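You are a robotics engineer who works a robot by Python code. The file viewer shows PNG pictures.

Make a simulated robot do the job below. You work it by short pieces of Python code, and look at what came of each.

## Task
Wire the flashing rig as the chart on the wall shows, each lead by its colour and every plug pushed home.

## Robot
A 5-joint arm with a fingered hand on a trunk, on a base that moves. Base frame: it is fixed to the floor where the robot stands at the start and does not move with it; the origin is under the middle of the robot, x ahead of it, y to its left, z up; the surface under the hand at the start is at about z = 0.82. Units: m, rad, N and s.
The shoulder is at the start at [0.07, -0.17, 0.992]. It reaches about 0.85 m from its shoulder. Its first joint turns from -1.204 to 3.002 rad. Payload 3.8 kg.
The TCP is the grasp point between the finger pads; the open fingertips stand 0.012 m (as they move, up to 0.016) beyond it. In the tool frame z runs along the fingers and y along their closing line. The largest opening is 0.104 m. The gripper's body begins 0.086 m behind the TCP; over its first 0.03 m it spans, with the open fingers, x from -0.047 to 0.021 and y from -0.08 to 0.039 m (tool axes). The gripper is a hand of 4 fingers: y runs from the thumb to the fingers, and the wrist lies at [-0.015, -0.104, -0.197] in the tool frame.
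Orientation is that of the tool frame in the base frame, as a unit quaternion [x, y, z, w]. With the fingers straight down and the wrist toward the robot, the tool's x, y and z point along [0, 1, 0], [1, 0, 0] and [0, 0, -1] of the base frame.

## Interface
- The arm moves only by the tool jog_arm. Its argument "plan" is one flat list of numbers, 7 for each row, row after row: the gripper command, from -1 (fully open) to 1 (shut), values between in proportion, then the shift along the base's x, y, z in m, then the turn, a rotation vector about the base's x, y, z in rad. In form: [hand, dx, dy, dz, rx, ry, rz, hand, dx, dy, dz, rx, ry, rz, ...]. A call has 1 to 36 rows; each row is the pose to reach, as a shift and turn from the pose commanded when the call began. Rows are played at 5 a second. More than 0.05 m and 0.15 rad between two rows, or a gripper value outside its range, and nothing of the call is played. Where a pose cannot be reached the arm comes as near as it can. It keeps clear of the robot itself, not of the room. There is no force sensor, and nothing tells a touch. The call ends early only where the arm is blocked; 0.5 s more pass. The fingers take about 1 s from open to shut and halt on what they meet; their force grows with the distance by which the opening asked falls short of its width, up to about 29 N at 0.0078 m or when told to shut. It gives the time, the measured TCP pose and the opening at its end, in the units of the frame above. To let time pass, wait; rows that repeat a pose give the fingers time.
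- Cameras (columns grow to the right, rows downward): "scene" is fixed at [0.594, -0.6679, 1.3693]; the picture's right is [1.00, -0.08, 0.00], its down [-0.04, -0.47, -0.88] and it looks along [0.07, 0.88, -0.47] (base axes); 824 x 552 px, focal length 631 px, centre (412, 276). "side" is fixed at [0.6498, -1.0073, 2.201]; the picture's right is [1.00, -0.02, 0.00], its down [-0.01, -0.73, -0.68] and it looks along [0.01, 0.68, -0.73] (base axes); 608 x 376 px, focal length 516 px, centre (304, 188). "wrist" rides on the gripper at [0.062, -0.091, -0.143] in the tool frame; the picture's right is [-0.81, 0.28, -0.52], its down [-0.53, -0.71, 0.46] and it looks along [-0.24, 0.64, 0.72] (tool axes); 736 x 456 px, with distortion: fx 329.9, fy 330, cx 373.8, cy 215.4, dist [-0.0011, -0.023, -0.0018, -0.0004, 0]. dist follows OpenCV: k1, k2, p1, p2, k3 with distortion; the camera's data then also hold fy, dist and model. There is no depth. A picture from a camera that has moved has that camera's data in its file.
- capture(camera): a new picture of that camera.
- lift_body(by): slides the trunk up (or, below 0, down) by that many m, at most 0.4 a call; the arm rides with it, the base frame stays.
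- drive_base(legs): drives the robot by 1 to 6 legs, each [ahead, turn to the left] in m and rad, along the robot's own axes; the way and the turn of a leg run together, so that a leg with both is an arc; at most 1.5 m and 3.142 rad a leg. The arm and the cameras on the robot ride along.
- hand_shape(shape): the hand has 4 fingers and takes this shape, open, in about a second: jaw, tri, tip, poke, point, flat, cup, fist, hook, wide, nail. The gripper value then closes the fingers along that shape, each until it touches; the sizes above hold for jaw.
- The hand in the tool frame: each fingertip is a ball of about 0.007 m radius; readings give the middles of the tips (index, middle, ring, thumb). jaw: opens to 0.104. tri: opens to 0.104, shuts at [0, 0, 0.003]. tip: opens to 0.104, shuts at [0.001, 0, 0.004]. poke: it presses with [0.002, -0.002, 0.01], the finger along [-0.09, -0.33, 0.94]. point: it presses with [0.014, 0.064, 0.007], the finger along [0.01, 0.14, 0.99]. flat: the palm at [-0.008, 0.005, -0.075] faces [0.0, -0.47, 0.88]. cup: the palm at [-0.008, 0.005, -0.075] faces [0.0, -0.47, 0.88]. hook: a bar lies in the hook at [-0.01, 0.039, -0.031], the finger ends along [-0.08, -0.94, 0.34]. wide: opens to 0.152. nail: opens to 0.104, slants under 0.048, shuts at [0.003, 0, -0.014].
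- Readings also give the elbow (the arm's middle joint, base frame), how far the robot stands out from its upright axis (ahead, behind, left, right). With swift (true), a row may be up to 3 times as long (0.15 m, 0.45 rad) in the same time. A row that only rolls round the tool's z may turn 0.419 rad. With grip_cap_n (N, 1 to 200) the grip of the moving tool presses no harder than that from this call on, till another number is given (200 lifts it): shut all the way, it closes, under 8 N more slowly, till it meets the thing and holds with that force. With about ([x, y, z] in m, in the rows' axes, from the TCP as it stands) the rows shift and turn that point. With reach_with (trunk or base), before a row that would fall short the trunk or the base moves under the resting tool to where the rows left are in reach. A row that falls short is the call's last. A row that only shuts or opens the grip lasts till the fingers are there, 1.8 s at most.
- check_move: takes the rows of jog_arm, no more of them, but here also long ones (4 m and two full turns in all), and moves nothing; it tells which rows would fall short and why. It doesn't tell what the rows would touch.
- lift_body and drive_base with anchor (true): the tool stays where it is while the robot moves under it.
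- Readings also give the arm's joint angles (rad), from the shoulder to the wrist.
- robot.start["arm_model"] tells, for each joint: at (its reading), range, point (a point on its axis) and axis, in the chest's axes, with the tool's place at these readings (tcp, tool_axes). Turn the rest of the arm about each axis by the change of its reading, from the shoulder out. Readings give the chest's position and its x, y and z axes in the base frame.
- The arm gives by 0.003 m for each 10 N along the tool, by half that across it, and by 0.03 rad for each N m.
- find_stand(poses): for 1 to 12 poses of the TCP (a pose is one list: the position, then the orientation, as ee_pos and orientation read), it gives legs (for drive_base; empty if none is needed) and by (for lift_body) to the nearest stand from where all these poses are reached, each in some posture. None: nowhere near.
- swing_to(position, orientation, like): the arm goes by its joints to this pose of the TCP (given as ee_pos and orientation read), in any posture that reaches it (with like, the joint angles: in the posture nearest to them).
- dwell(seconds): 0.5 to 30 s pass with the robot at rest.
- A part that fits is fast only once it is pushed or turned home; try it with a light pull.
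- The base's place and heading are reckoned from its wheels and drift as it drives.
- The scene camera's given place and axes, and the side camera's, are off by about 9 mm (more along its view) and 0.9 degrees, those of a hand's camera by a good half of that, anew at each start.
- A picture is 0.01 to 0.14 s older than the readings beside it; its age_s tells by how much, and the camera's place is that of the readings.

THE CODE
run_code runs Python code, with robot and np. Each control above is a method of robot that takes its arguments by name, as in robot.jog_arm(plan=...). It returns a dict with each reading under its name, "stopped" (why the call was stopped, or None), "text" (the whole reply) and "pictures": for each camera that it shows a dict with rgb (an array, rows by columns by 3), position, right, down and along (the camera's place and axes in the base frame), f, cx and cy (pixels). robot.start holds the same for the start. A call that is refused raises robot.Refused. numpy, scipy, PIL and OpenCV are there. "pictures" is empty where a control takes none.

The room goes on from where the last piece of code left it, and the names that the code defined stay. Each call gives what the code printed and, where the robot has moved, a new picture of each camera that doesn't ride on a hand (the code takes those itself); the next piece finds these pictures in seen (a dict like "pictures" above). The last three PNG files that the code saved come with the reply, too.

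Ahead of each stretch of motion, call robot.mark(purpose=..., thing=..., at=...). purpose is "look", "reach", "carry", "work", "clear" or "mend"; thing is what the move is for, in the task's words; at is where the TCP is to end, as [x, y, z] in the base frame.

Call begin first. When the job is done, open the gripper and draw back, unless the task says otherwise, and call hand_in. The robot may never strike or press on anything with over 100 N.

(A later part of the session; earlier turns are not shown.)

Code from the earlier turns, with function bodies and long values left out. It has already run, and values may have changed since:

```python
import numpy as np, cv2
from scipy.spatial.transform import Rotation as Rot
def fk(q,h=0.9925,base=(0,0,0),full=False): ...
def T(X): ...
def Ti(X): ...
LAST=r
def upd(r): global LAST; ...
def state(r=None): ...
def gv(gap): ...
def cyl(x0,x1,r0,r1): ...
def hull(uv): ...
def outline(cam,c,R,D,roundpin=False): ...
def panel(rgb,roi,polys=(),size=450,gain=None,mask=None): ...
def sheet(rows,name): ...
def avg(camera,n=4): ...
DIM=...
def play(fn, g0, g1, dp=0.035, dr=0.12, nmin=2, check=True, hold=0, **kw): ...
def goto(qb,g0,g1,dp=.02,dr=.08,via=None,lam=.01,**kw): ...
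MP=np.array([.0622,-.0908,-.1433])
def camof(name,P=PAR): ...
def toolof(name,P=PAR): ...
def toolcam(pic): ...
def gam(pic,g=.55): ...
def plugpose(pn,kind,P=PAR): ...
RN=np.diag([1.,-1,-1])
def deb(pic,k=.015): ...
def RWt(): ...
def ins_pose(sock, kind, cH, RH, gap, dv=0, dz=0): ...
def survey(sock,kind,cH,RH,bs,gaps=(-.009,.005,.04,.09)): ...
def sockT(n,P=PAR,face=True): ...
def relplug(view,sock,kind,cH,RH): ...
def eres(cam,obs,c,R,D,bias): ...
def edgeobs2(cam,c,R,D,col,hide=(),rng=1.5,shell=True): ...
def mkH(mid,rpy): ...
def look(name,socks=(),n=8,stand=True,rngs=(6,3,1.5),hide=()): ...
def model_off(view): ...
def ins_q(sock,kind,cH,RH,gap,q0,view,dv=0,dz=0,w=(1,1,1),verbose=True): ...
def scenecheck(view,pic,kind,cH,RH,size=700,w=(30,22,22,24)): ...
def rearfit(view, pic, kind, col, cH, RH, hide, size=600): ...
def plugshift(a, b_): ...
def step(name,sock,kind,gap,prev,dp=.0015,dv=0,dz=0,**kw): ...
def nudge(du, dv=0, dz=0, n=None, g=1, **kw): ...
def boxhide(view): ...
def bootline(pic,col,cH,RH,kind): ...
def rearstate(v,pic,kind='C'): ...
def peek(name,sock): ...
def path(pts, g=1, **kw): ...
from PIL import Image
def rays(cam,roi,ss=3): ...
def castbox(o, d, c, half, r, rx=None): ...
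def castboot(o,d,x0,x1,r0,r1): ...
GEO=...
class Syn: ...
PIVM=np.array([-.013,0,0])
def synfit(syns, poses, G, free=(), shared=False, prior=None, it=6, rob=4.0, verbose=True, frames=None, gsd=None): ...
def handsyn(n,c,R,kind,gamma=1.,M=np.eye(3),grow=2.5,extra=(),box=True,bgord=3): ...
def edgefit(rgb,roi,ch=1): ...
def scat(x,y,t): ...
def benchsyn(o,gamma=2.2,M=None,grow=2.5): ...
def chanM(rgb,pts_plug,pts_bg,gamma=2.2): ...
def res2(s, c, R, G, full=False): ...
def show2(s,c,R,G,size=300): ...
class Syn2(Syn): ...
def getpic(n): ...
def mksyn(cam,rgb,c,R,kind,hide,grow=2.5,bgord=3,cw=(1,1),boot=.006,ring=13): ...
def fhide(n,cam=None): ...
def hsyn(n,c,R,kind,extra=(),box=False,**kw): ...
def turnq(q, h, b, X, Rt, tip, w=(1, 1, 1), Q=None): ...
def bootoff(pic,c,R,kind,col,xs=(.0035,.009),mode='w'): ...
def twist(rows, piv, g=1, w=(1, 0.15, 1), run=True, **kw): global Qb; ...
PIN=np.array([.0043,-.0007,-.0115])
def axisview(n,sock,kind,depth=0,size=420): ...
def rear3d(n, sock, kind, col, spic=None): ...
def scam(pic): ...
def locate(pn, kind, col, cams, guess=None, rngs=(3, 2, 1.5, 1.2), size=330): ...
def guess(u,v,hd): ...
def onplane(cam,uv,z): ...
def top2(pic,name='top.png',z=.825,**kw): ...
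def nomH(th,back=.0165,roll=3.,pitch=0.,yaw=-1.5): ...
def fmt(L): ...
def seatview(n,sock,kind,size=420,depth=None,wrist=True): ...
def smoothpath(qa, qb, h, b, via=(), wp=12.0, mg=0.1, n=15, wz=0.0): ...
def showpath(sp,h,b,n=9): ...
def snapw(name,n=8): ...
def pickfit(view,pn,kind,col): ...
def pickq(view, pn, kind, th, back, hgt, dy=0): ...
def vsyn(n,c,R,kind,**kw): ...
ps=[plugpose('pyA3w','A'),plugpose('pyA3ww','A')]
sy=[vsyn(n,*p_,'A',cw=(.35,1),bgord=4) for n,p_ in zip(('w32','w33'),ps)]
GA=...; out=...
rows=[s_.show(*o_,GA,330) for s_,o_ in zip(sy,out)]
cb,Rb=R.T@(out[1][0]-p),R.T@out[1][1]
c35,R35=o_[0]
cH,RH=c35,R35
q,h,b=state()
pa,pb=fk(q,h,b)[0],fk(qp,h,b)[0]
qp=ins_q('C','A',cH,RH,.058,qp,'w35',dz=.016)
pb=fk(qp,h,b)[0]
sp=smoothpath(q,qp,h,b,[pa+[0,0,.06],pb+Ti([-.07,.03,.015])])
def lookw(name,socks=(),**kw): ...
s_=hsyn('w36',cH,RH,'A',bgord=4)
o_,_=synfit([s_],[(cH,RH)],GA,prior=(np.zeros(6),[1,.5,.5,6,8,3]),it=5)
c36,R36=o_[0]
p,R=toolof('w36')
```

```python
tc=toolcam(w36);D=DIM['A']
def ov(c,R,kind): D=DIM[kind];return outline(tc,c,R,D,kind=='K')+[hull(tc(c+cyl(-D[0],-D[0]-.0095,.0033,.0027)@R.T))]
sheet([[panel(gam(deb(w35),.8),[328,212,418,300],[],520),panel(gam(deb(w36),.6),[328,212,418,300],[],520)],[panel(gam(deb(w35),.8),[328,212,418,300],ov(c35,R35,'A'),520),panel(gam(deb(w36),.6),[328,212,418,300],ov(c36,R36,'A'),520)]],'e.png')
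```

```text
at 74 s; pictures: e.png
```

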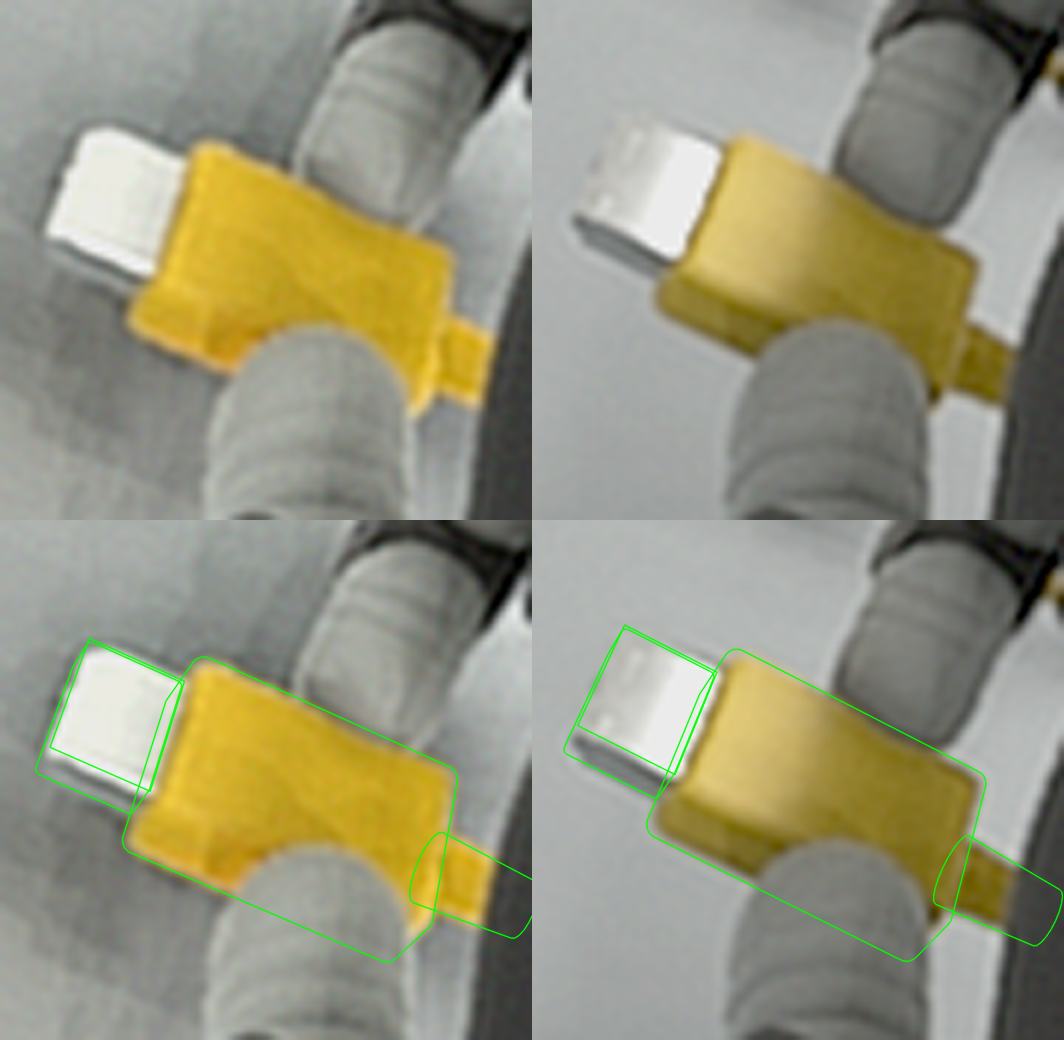

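```python
o_,_=synfit([s_],[(c35,R35)],GA,prior=([0,0,.1,0,0,-3.7],[1,.5,.12,1.5,.4,3]),it=5);cH,RH=o_[0]
q,h,b=state();survey('C','A',cH,RH,[b],gaps=(-.012,0,.006,.045))
relplug('w36','C','A',cH,RH)
p,R=toolof('w36');print([bootoff(s36,p+R@cH,R@RH,'A','y',xs)[:2] for xs in ((.0035,.009),(.008,.013),(.013,.02))])
```

```text
mid [  6.64  -1.33 -11.12] tip [28.02 -0.98 -7.64] rpy [ 5.   9.2 -1.3] sd [0.04 0.08 0.1  0.39 0.24 0.17] rms 1.94
[ 0.122 -0.052] 60.1 1.403 q4 0.71 q6 -1.49 q7 2.28 | 1.415 q4 0.73 q6 -1.49 q7 2.31 | 1.421 q4 0.74 q6 -1.49 q7 2.32 | 1.450 q4 0.84 q6 -1.50 q7 2.40
w36 tip - socket (u,v,z) mm [-56.63  -0.74  16.48] roll,pitch,yaw [-2.9 -1.3 -3.2]
[(np.float64(-0.69), np.float64(-0.43)), (np.float64(-0.43), np.float64(0.1)), (np.float64(-0.62), np.float64(-0.4))]
at 74 s; pictures: none, as the robot has not moved
```

```python
upd(robot.lift_body(by=-.023));snapw('w37')
look('w37',['C','B'],stand=False);relplug('w37','C','A',cH,RH)
q,h,b=state();qn=ins_q('C','A',cH,RH,.006,q,'w37');pa,pb=fk(q,h,b)[0],fk(qn,h,b)[0]
goto(qn,1,1,dp=.012,via=[pb+Ti([-.02,0,0])])
lookw('w38',stand=False,rngs=(6,3,1.2));relplug('w38','C','A',cH,RH)
sheet([[panel(gam(deb(x),.6),[300,200,418,300],ov(cH,RH,'A')+[camof(n)((sockT('C')+np.array([[0,-.00655,-.0027],[0,.00655,-.0027],[0,.00655,.0027],[0,-.00655,.0027]]))@RWt().T)],560) for x,n in ((w38,'w38'),)]+scenecheck('w38',s38,'A',cH,RH,560,(30,22,22,24))[:1]],'e.png');Image.fromarray(w38['rgb']).save('w.png')
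```

```text
w37 drift [-0.2 -3.   1.8] noise [ 0.5  1.2 -0.1  0.2  0.2 -1.5] edges 159 0.32 {'C': array([-0.05,  0.01]), 'B': array([-0.15, -0.05])}
w37 tip - socket (u,v,z) mm [-55.93  -0.92  -5.97] roll,pitch,yaw [-2.8 -1.3 -3.4]
gap 0.006 q [ 0.2436  0.6632  0.7598 -1.4983  2.3184] pos err 0.0 turn left [-0.31  0.04 -0.03] margin 0.51
7 rows; stopped None err mm (bench axes) [-2.1372  0.0375 -1.7513] deg 0.2 gap 0.0112 h 1.4186
w38 drift [-0.2 -3.   1.8] noise [ 1.4 -0.3 -0.3 -1.3  1.  -2.5] edges 300 0.18 {}
w38 tip - socket (u,v,z) mm [-5.92 -1.74 -1.13] roll,pitch,yaw [-0.4 -0.1  0. ]
at 77 s; pictures: scene, side, e.png, w.png
```

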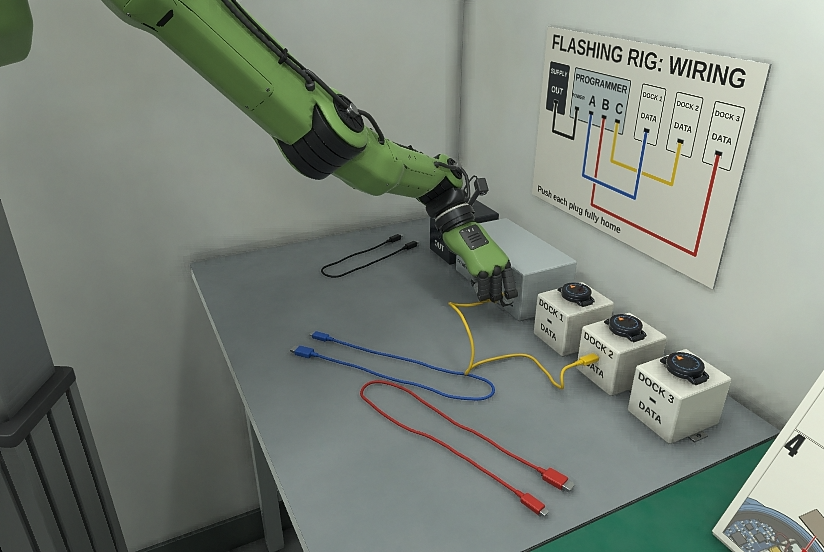

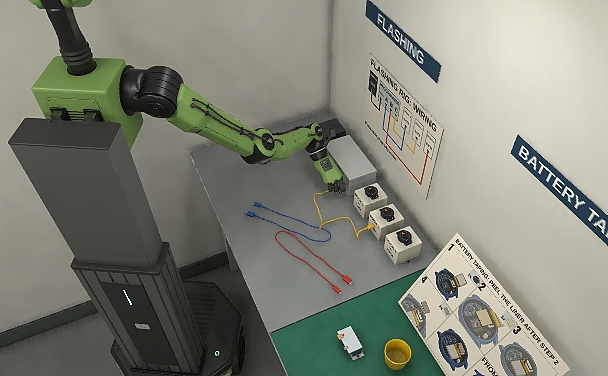

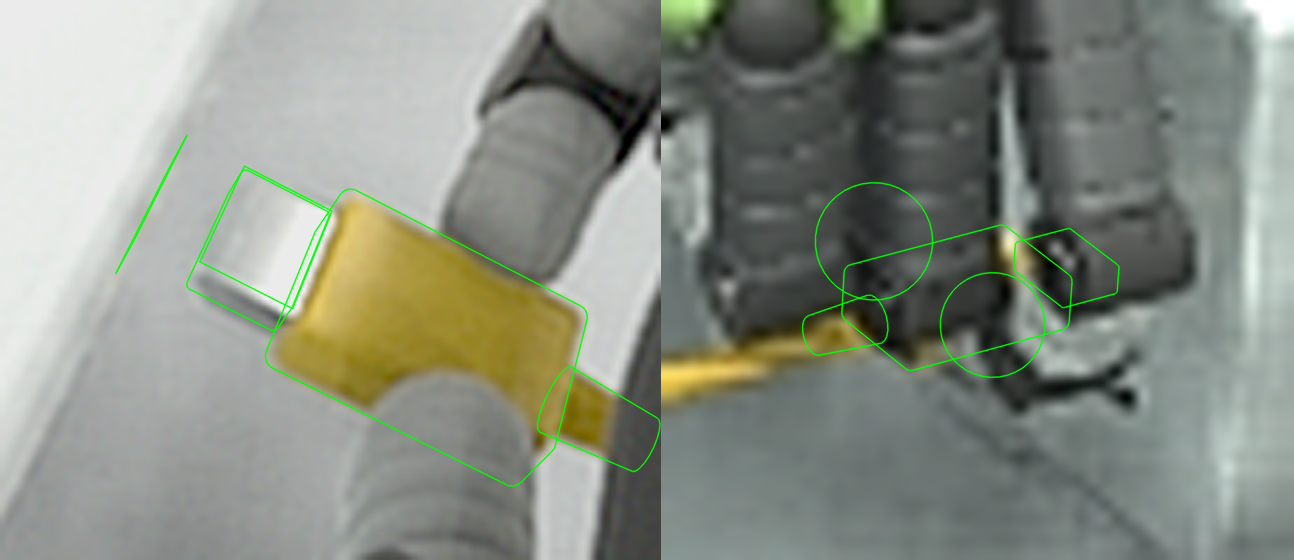

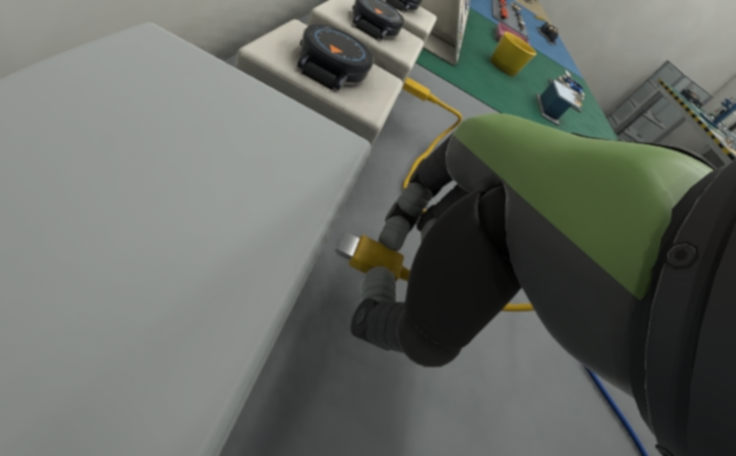

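```python
def refit(n,kind,G,sd=(1,.5,.12,1.5,.8,2),it=4,**kw):
    s_=hsyn(n,cH,RH,kind,bgord=4,**kw);o_,_=synfit([s_],[(cH,RH)],G,prior=(np.zeros(6),sd),it=it);return o_[0]
cH,RH=refit('w38','A',GA);tip,e=relplug('w38','C','A',cH,RH);d=-tip*1e3-[1.5,0,0]
path([d*[.35,.6,.6],d*[.7,1,1],d])
lookw('w39',stand=False,rngs=(4,2.5,1.2));relplug('w39','C','A',cH,RH)
def tipview(n,sock,kind,size=520):
    hw,hh={'A':(.00655,.0027),'C':(.0047,.00175),'K':(.0027,.0027)}[kind]
    return [panel(gam(deb(getpic(n)),.6),[310,205,418,300],ov(cH,RH,kind)+[camof(n)((sockT(sock)+np.array([[0,-hw,-hh],[0,hw,-hh],[0,hw,hh],[0,-hw,hh]]))@RWt().T)],size)]+scenecheck(n,globals()['s'+n[1:]],kind,cH,RH,size,(30,22,22,24))[:1]
sheet([tipview('w39','C','A')],'e.png')
```

```text
mid [  6.3   -1.28 -10.99] tip [27.68 -1.13 -7.5 ] rpy [ 4.4  9.2 -0.7] sd [0.05 0.08 0.11 0.44 0.32 0.22] rms 1.3
w38 tip - socket (u,v,z) mm [-6.24 -1.61 -1.33] roll,pitch,yaw [-1.1 -0.1  0.6]
w39 drift [-0.2 -3.   1.8] noise [ 0.4 -0.2 -0.1 -0.7  0.3 -3.6] edges 302 0.24 {}
w39 tip - socket (u,v,z) mm [-2.24  0.53  0.43] roll,pitch,yaw [-0.7  0.   0.6]
at 78 s; pictures: scene, side, e.png
```

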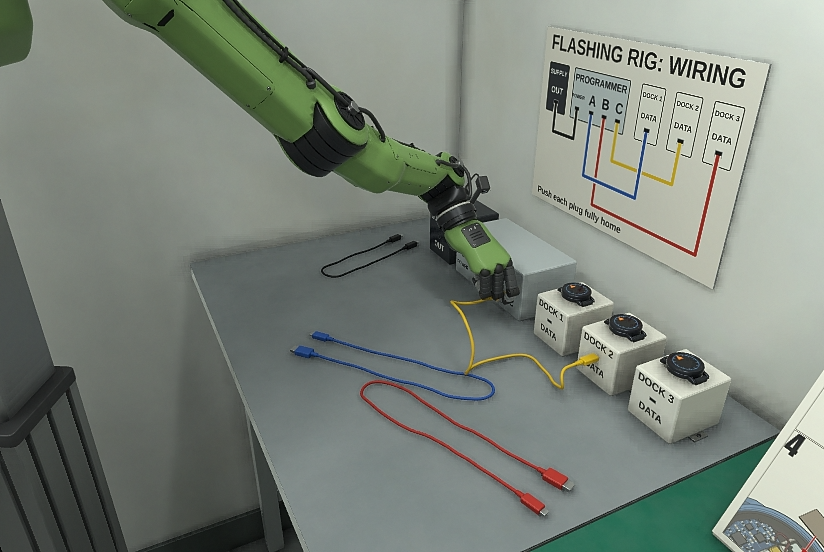

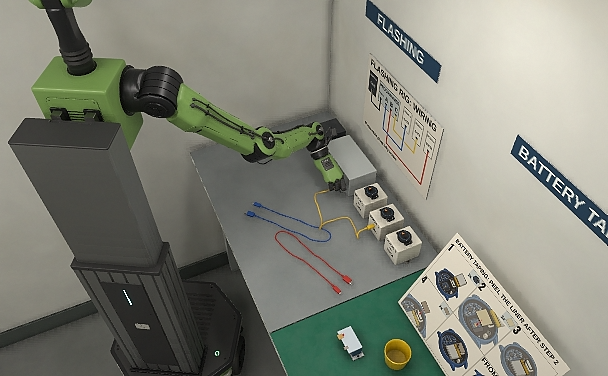

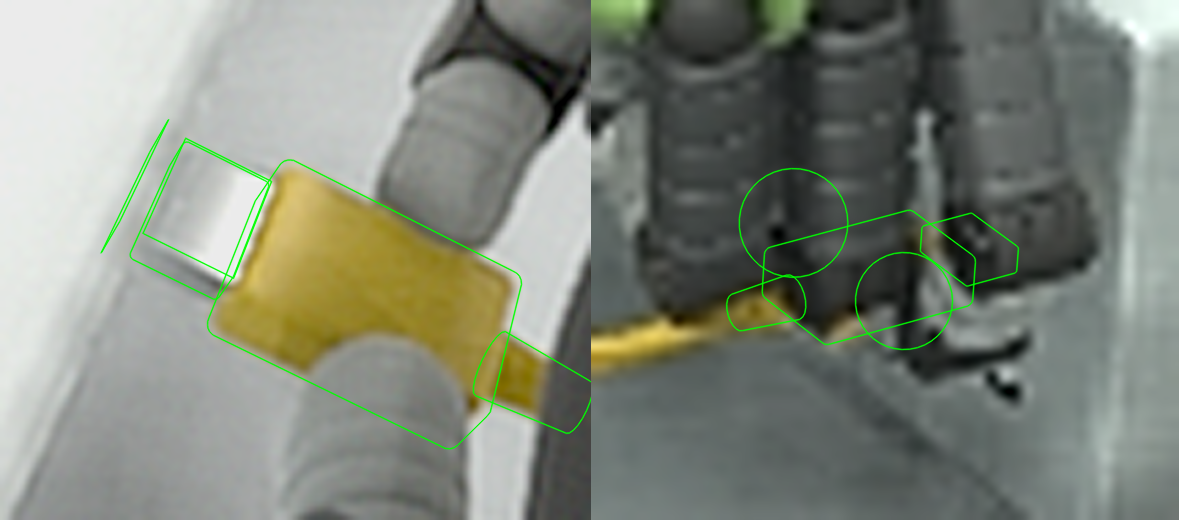

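```python
robot.mark(purpose='work',thing='yellow wide plug into socket C',at=[float(v) for v in (np.array(LAST['ee_pos'])+Ti([.012,0,0])).round(3)])
path([(u,-.2,-.15) for u in (1.2,2.4,3.6,5,6.3,7.6,9)])
lookw('w40',stand=False,rngs=(4,2.5,1.2));relplug('w40','C','A',cH,RH);print(LAST['finger_gap'],LAST['fingertips'][0],LAST['fingertips'][3])
sheet([tipview('w40','C','A'),seatview('w40','C','A',depth=0)],'e.png')
```

```text
w40 drift [-0.2 -3.   1.8] noise [ 0.2  0.1 -0.1 -0.1 -0.4 -2.6] edges 289 0.23 {}
w40 tip - socket (u,v,z) mm [ 4.16 -1.08  0.15] roll,pitch,yaw [0.1 0.3 0.5]
0.0109 [0.0048, 0.0137, -0.0128] [0.0017, -0.0142, -0.0147]
at 80 s; pictures: scene, side, e.png
```

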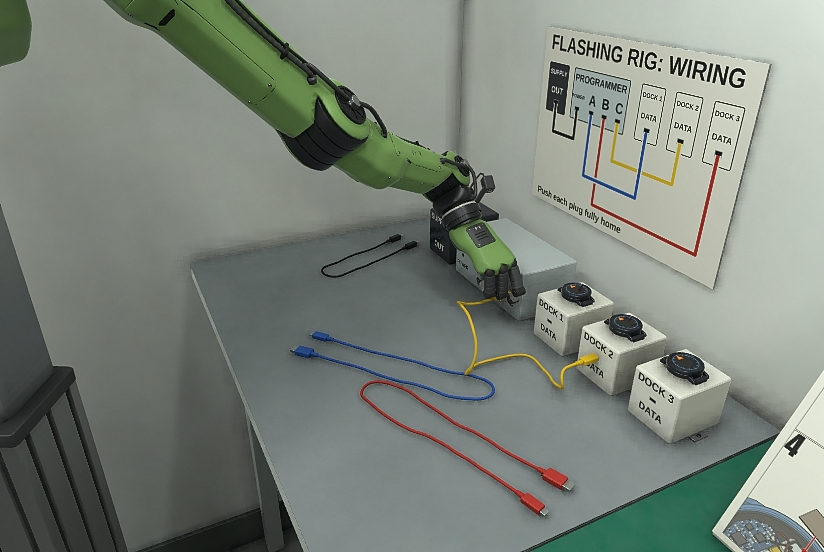

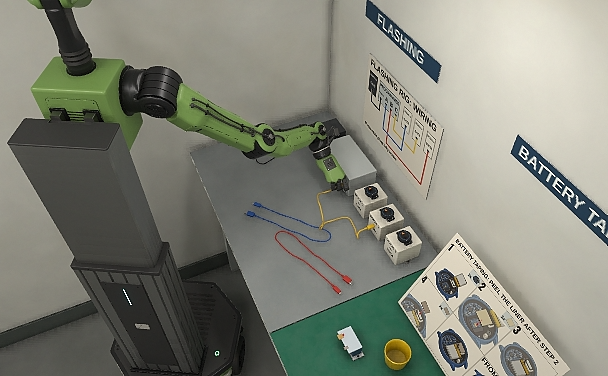

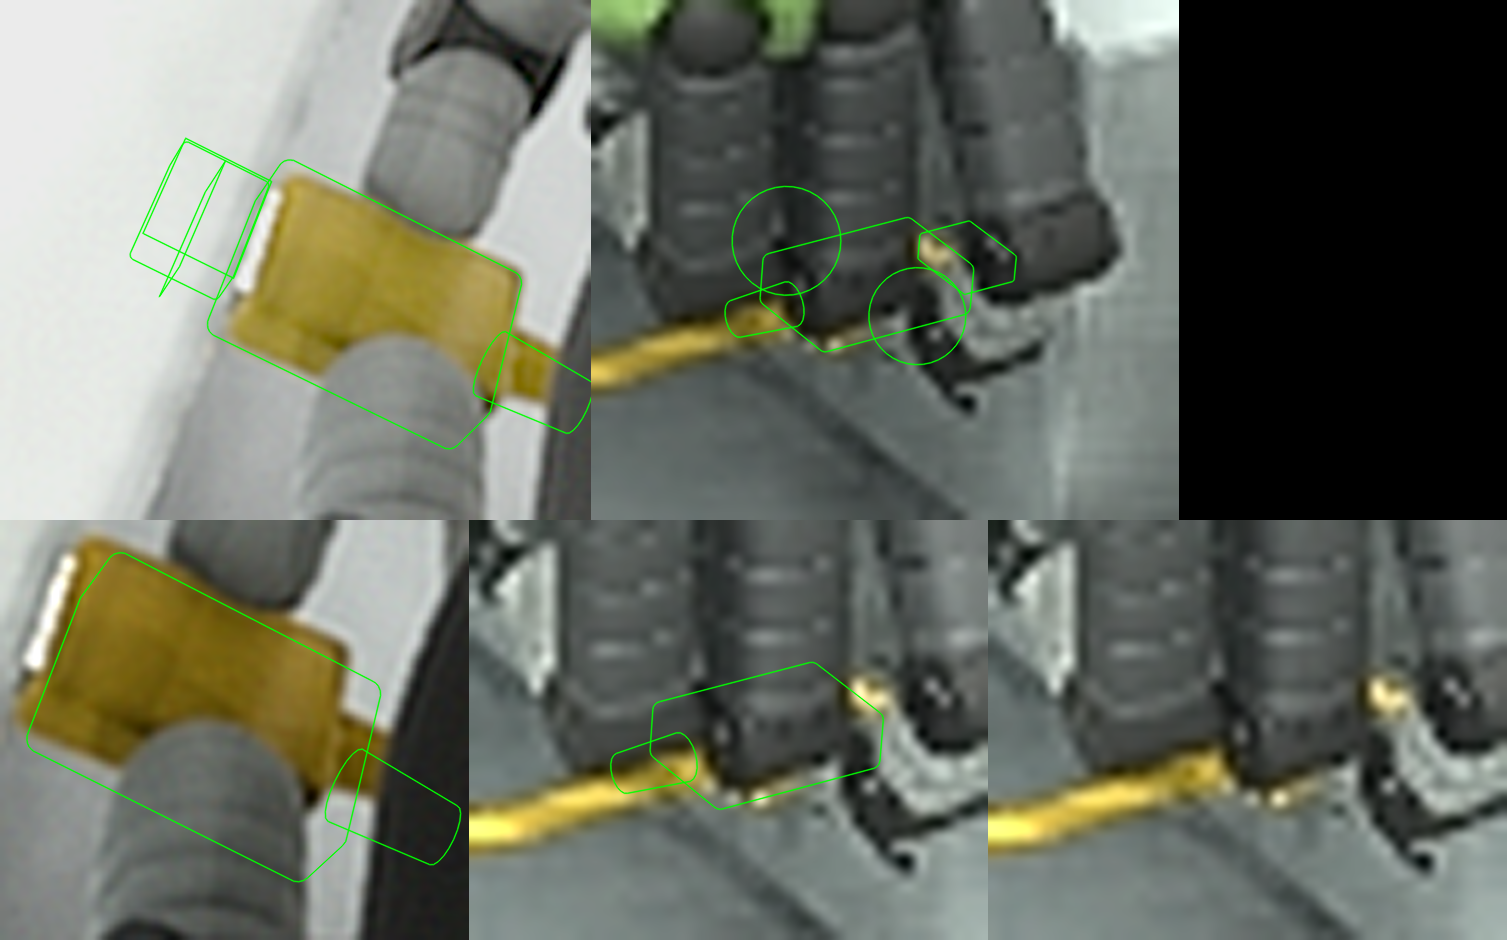

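```python
path([(1.2,.6,0),(2.6,1.1,0),(4,1.2,0),(5.4,1.2,0),(6.8,1.2,0),(8.2,1.2,0)])
lookw('w41',stand=False,rngs=(4,2.5,1.2));relplug('w41','C','A',cH,RH);print(LAST['finger_gap'],LAST['fingertips'][0],LAST['fingertips'][3])
sheet([tipview('w41','C','A'),seatview('w41','C','A')],'e.png');Image.fromarray(w41['rgb']).save('w.png')
```

```text
w41 drift [-0.2 -3.   1.8] noise [ 0.6  0.4  0.5  0.3 -0.5 -2.8] edges 256 0.23 {}
w41 tip - socket (u,v,z) mm [10.6   0.22 -0.24] roll,pitch,yaw [1.1 0.1 0.7]
0.0109 [0.0048, 0.0137, -0.0128] [0.0017, -0.0142, -0.0147]
at 81 s; pictures: scene, side, e.png, w.png
```

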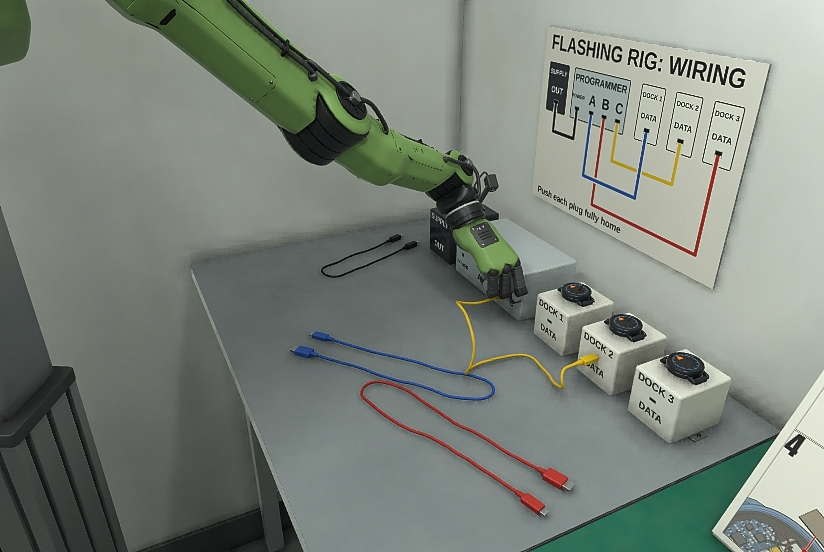

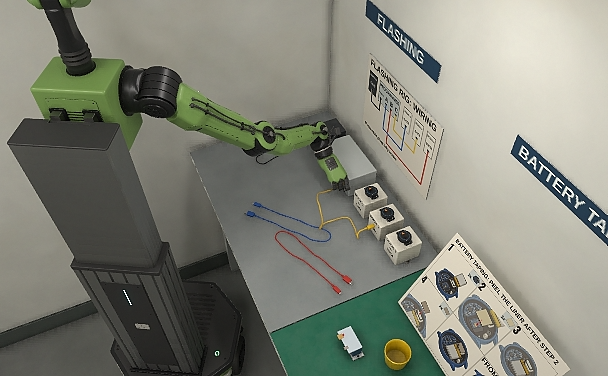

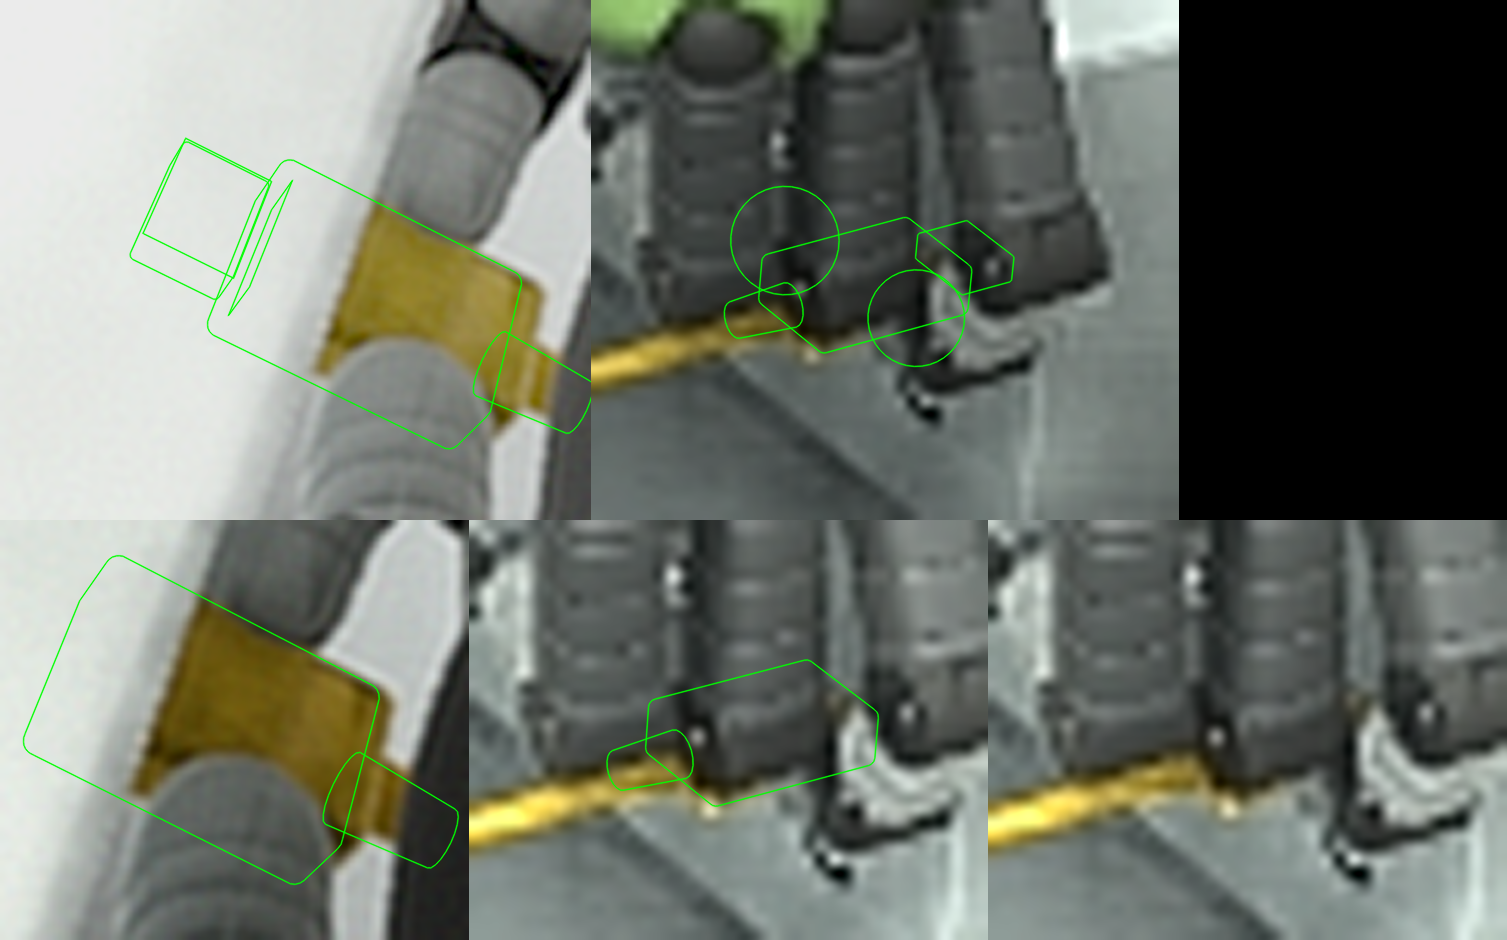

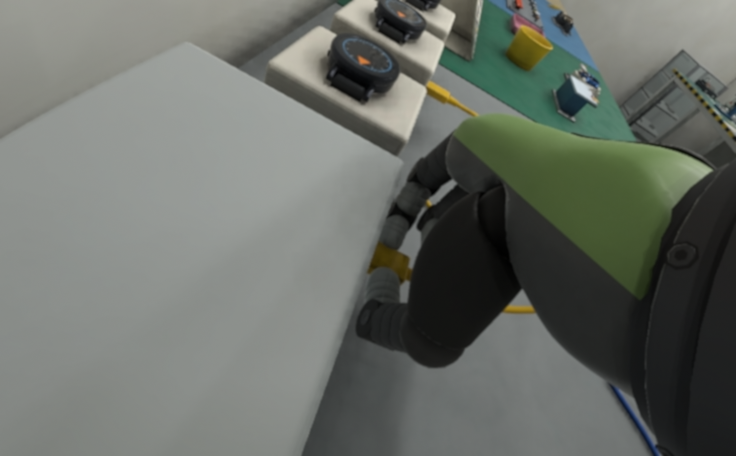

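```python
path([(.8,.2,0),(1.7,.4,0),(2.6,.5,0)],grip_cap_n=29)
lookw('w42',stand=False,rngs=(4,2.5,1.2));relplug('w42','C','A',cH,RH);print(LAST['finger_gap'],LAST['fingertips'][0],LAST['fingertips'][3])
sheet([seatview('w41','C','A'),seatview('w42','C','A')],'e.png')
```

```text
w42 drift [-0.2 -3.   1.8] noise [ 1.1 -0.9  0.3 -0.9 -0.1 -3.1] edges 256 0.24 {}
w42 tip - socket (u,v,z) mm [12.4   1.74 -0.44] roll,pitch,yaw [1.  0.2 0.6]
0.01 [0.003, 0.0112, -0.0128] [0.0027, -0.0135, -0.0149]
at 82 s; pictures: scene, side, e.png
```

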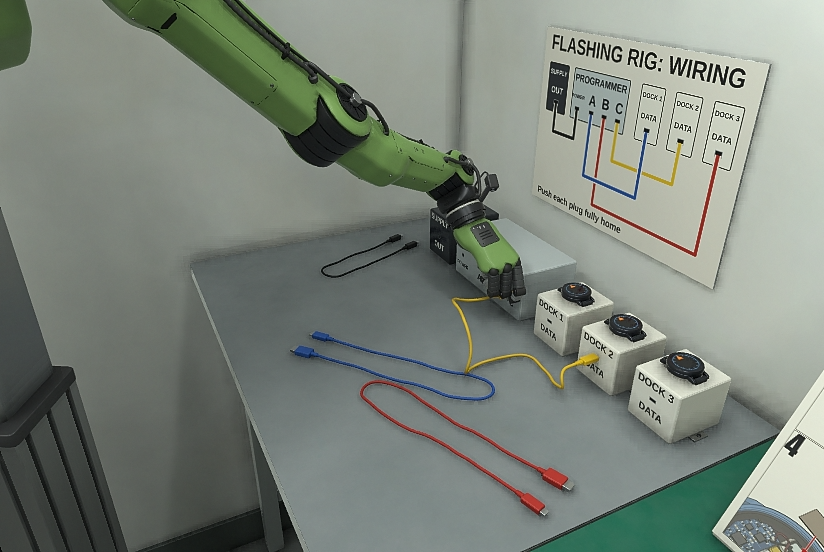

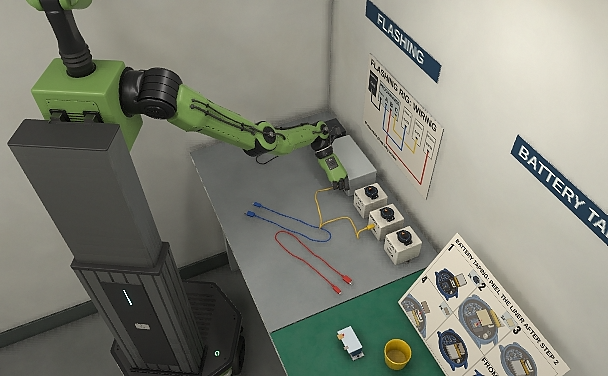

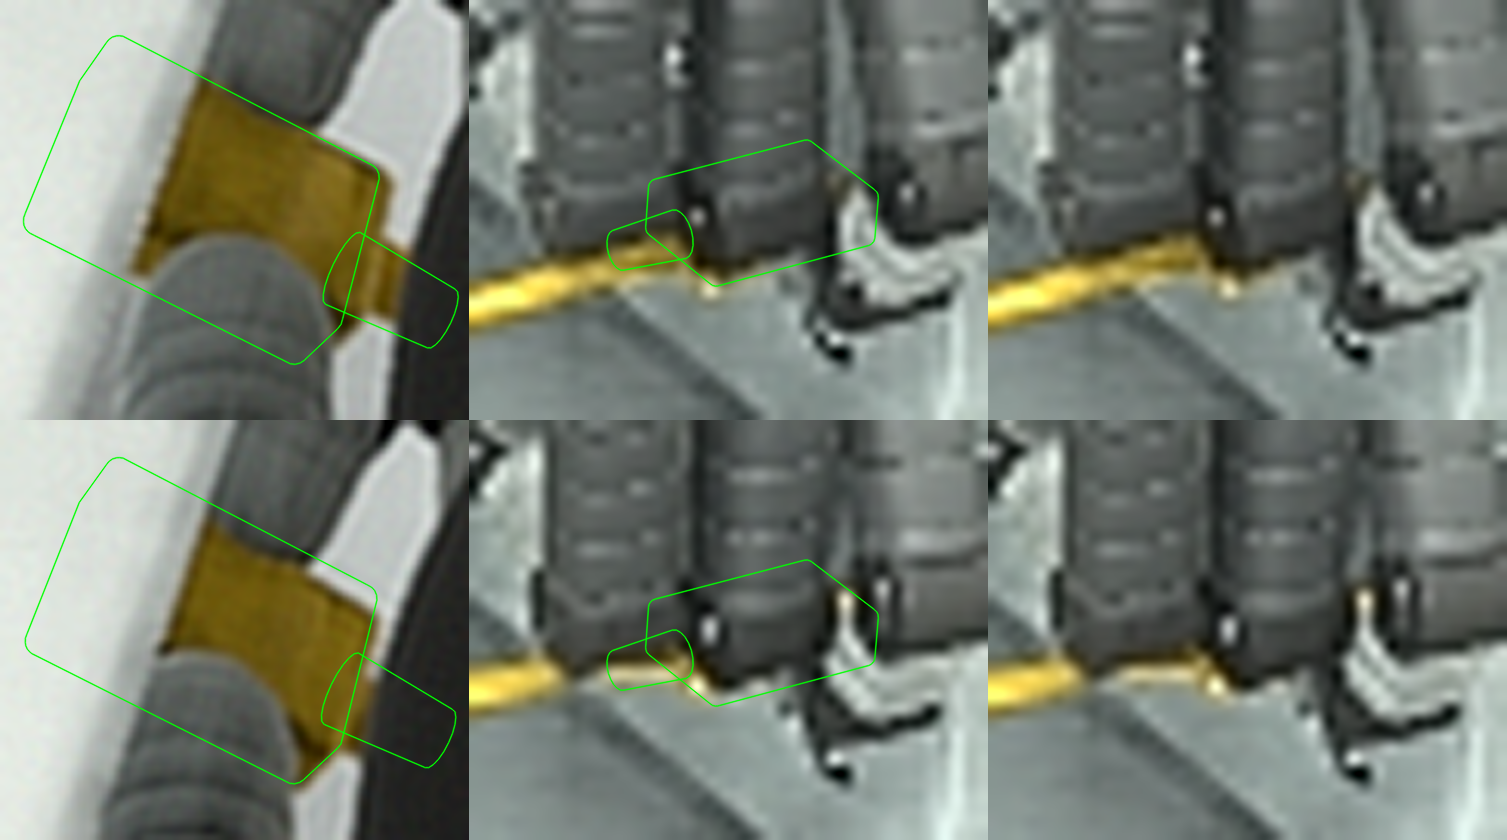

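```python
path([(.3,-.8,.1),(.6,-1.6,.2),(.8,-2.0,.2)])
lookw('w43',stand=False,rngs=(4,2.5,1.2));relplug('w43','C','A',cH,RH);print(LAST['finger_gap'],LAST['fingertips'][0],LAST['fingertips'][3])
sheet([seatview('w42','C','A'),seatview('w43','C','A')],'e.png')
```

```text
w43 drift [-0.2 -3.   1.8] noise [ 0.6  0.   0.1 -0.5 -0.1 -3.2] edges 254 0.23 {}
w43 tip - socket (u,v,z) mm [12.97  1.12 -0.57] roll,pitch,yaw [ 1.1 -0.   0.6]
0.0099 [0.003, 0.0112, -0.0128] [0.0025, -0.0142, -0.0151]
at 83 s; pictures: scene, side, e.png
```

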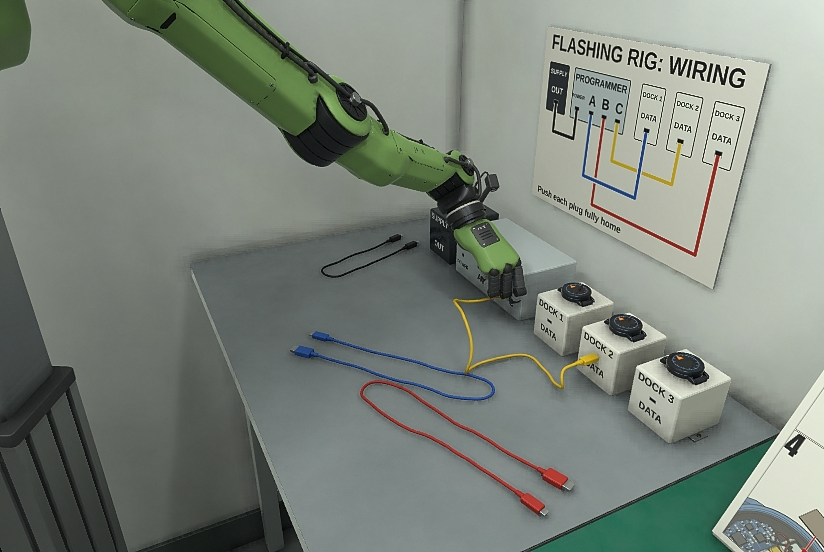

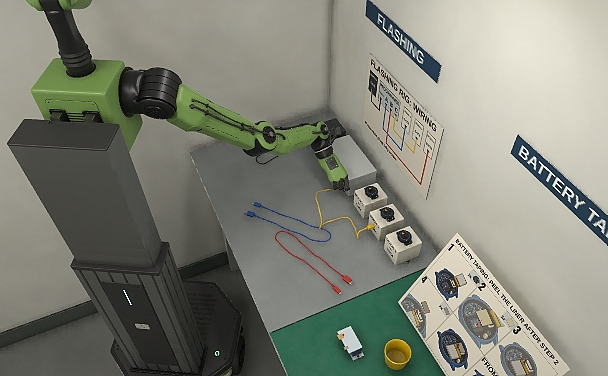

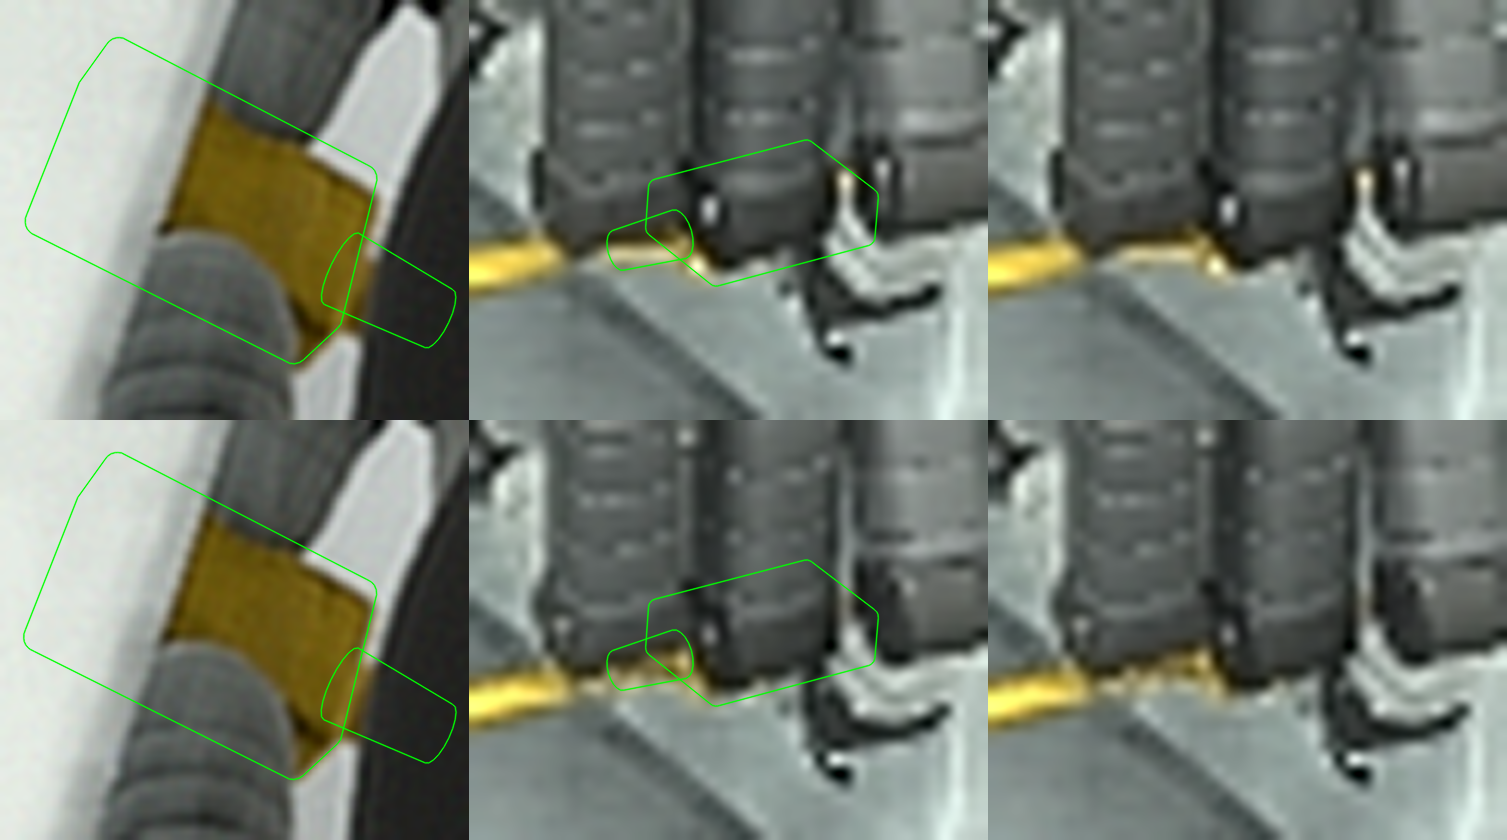

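```python
path([(.5,-.7,.1),(1.2,-1.3,.2)])
lookw('w44',stand=False,rngs=(4,2.5,1.2));relplug('w44','C','A',cH,RH);print(LAST['finger_gap'],LAST['fingertips'][0],LAST['fingertips'][3])
sheet([seatview('w43','C','A'),seatview('w44','C','A')],'e.png')
```

```text
w44 drift [-0.2 -3.   1.8] noise [ 0.6 -0.1 -0.1  0.6 -0.1 -2.5] edges 258 0.23 {}
w44 tip - socket (u,v,z) mm [13.59  0.38 -0.34] roll,pitch,yaw [1.1 0.  0.7]
0.0098 [0.003, 0.0112, -0.0128] [0.0025, -0.0142, -0.0151]
at 83 s; pictures: scene, side, e.png
```

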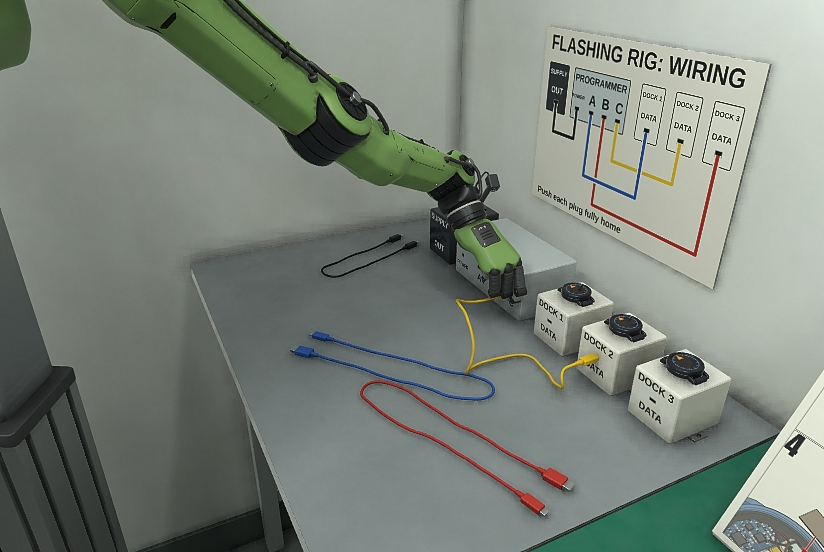

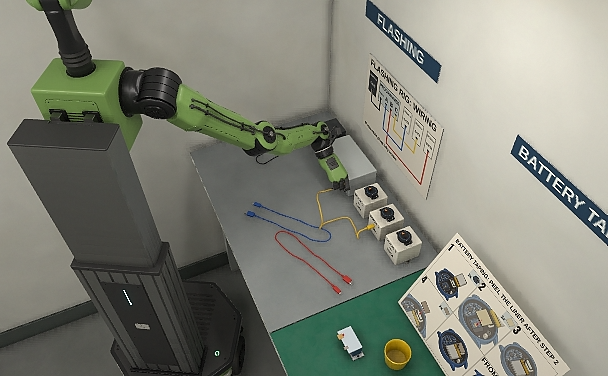

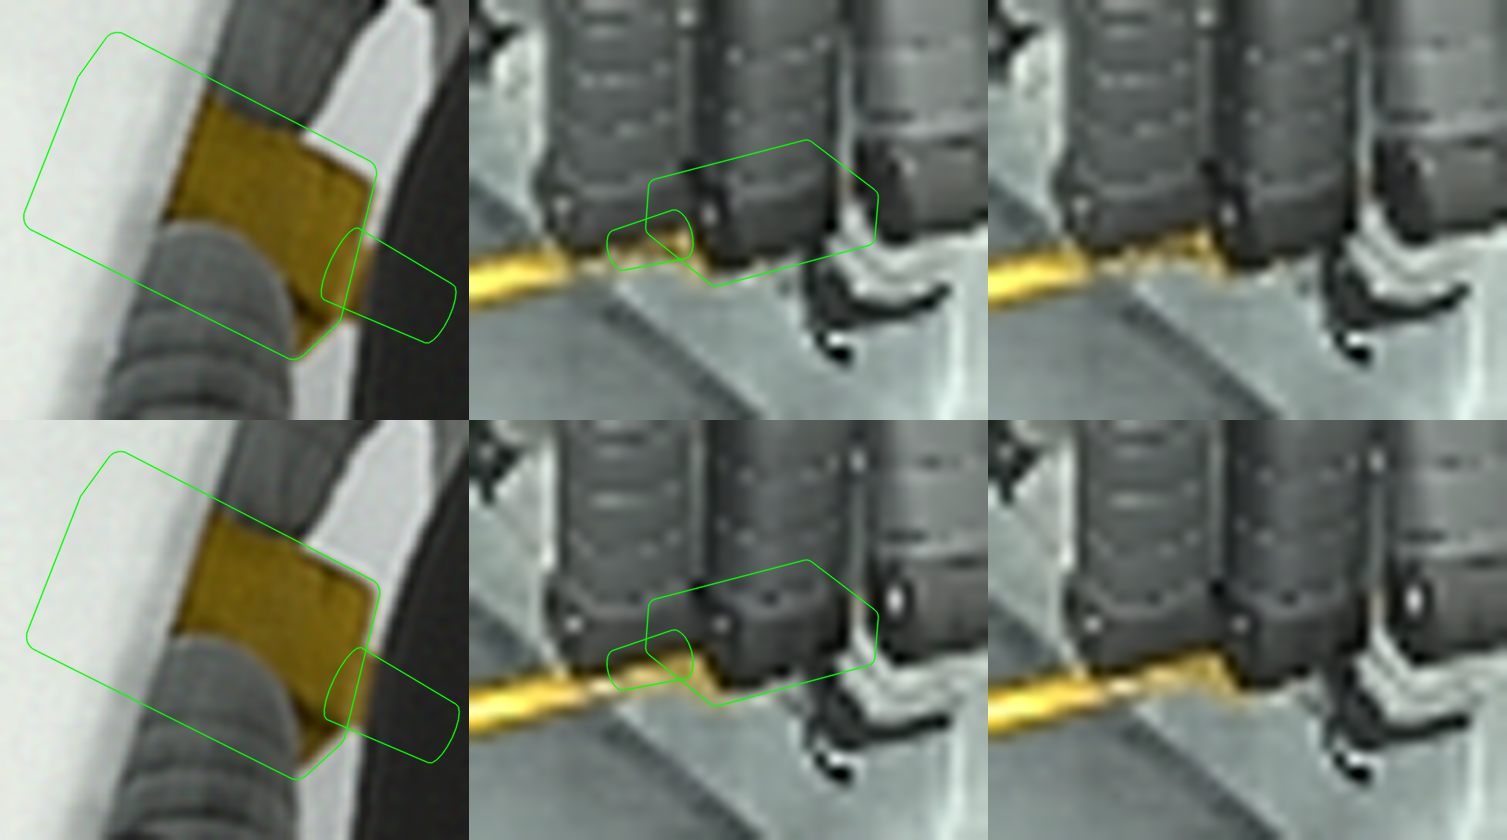

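```python
robot.mark(purpose='clear',thing='yellow wide plug in socket C',at=[float(v) for v in (np.array(LAST['ee_pos'])+Ti([-.036,0,.04])).round(3)])
go=gv(.0245)
twist([(-3,0,0,0,0,0),(-6,0,0,0,0,0),(-6,0,0,0,0,0),(-8,0,6,0,0,0),(-16,0,19,0,0,0),(-28,0,33,0,0,0),(-36,0,40,0,0,0)],PIN,g=[1,1,go,go,go,go,go],w=(1,1,1))
lookw('w45',stand=False)
sheet([seatview('w45','C','A'),seatview('w45','d2','C',wrist=False)],'e.png');Image.fromarray(w45['rgb']).save('w.png');top2(s45)
None
```

```text
last row: turn [-6.6 -1.8  0.2] q [ 0.12  0.7   1.06 -1.73  2.36] margin 0.28
stopped None gap 0.0247 [0.002, 0.0198, -0.0145] [0.0018, -0.0199, -0.0145]
w45 drift [-0.2 -3.   1.8] noise [-0.   1.1  0.6  1.   0.6 -4.4] edges 243 0.72 {}
at 86 s; pictures: scene, side, e.png, w.png, top.png
```

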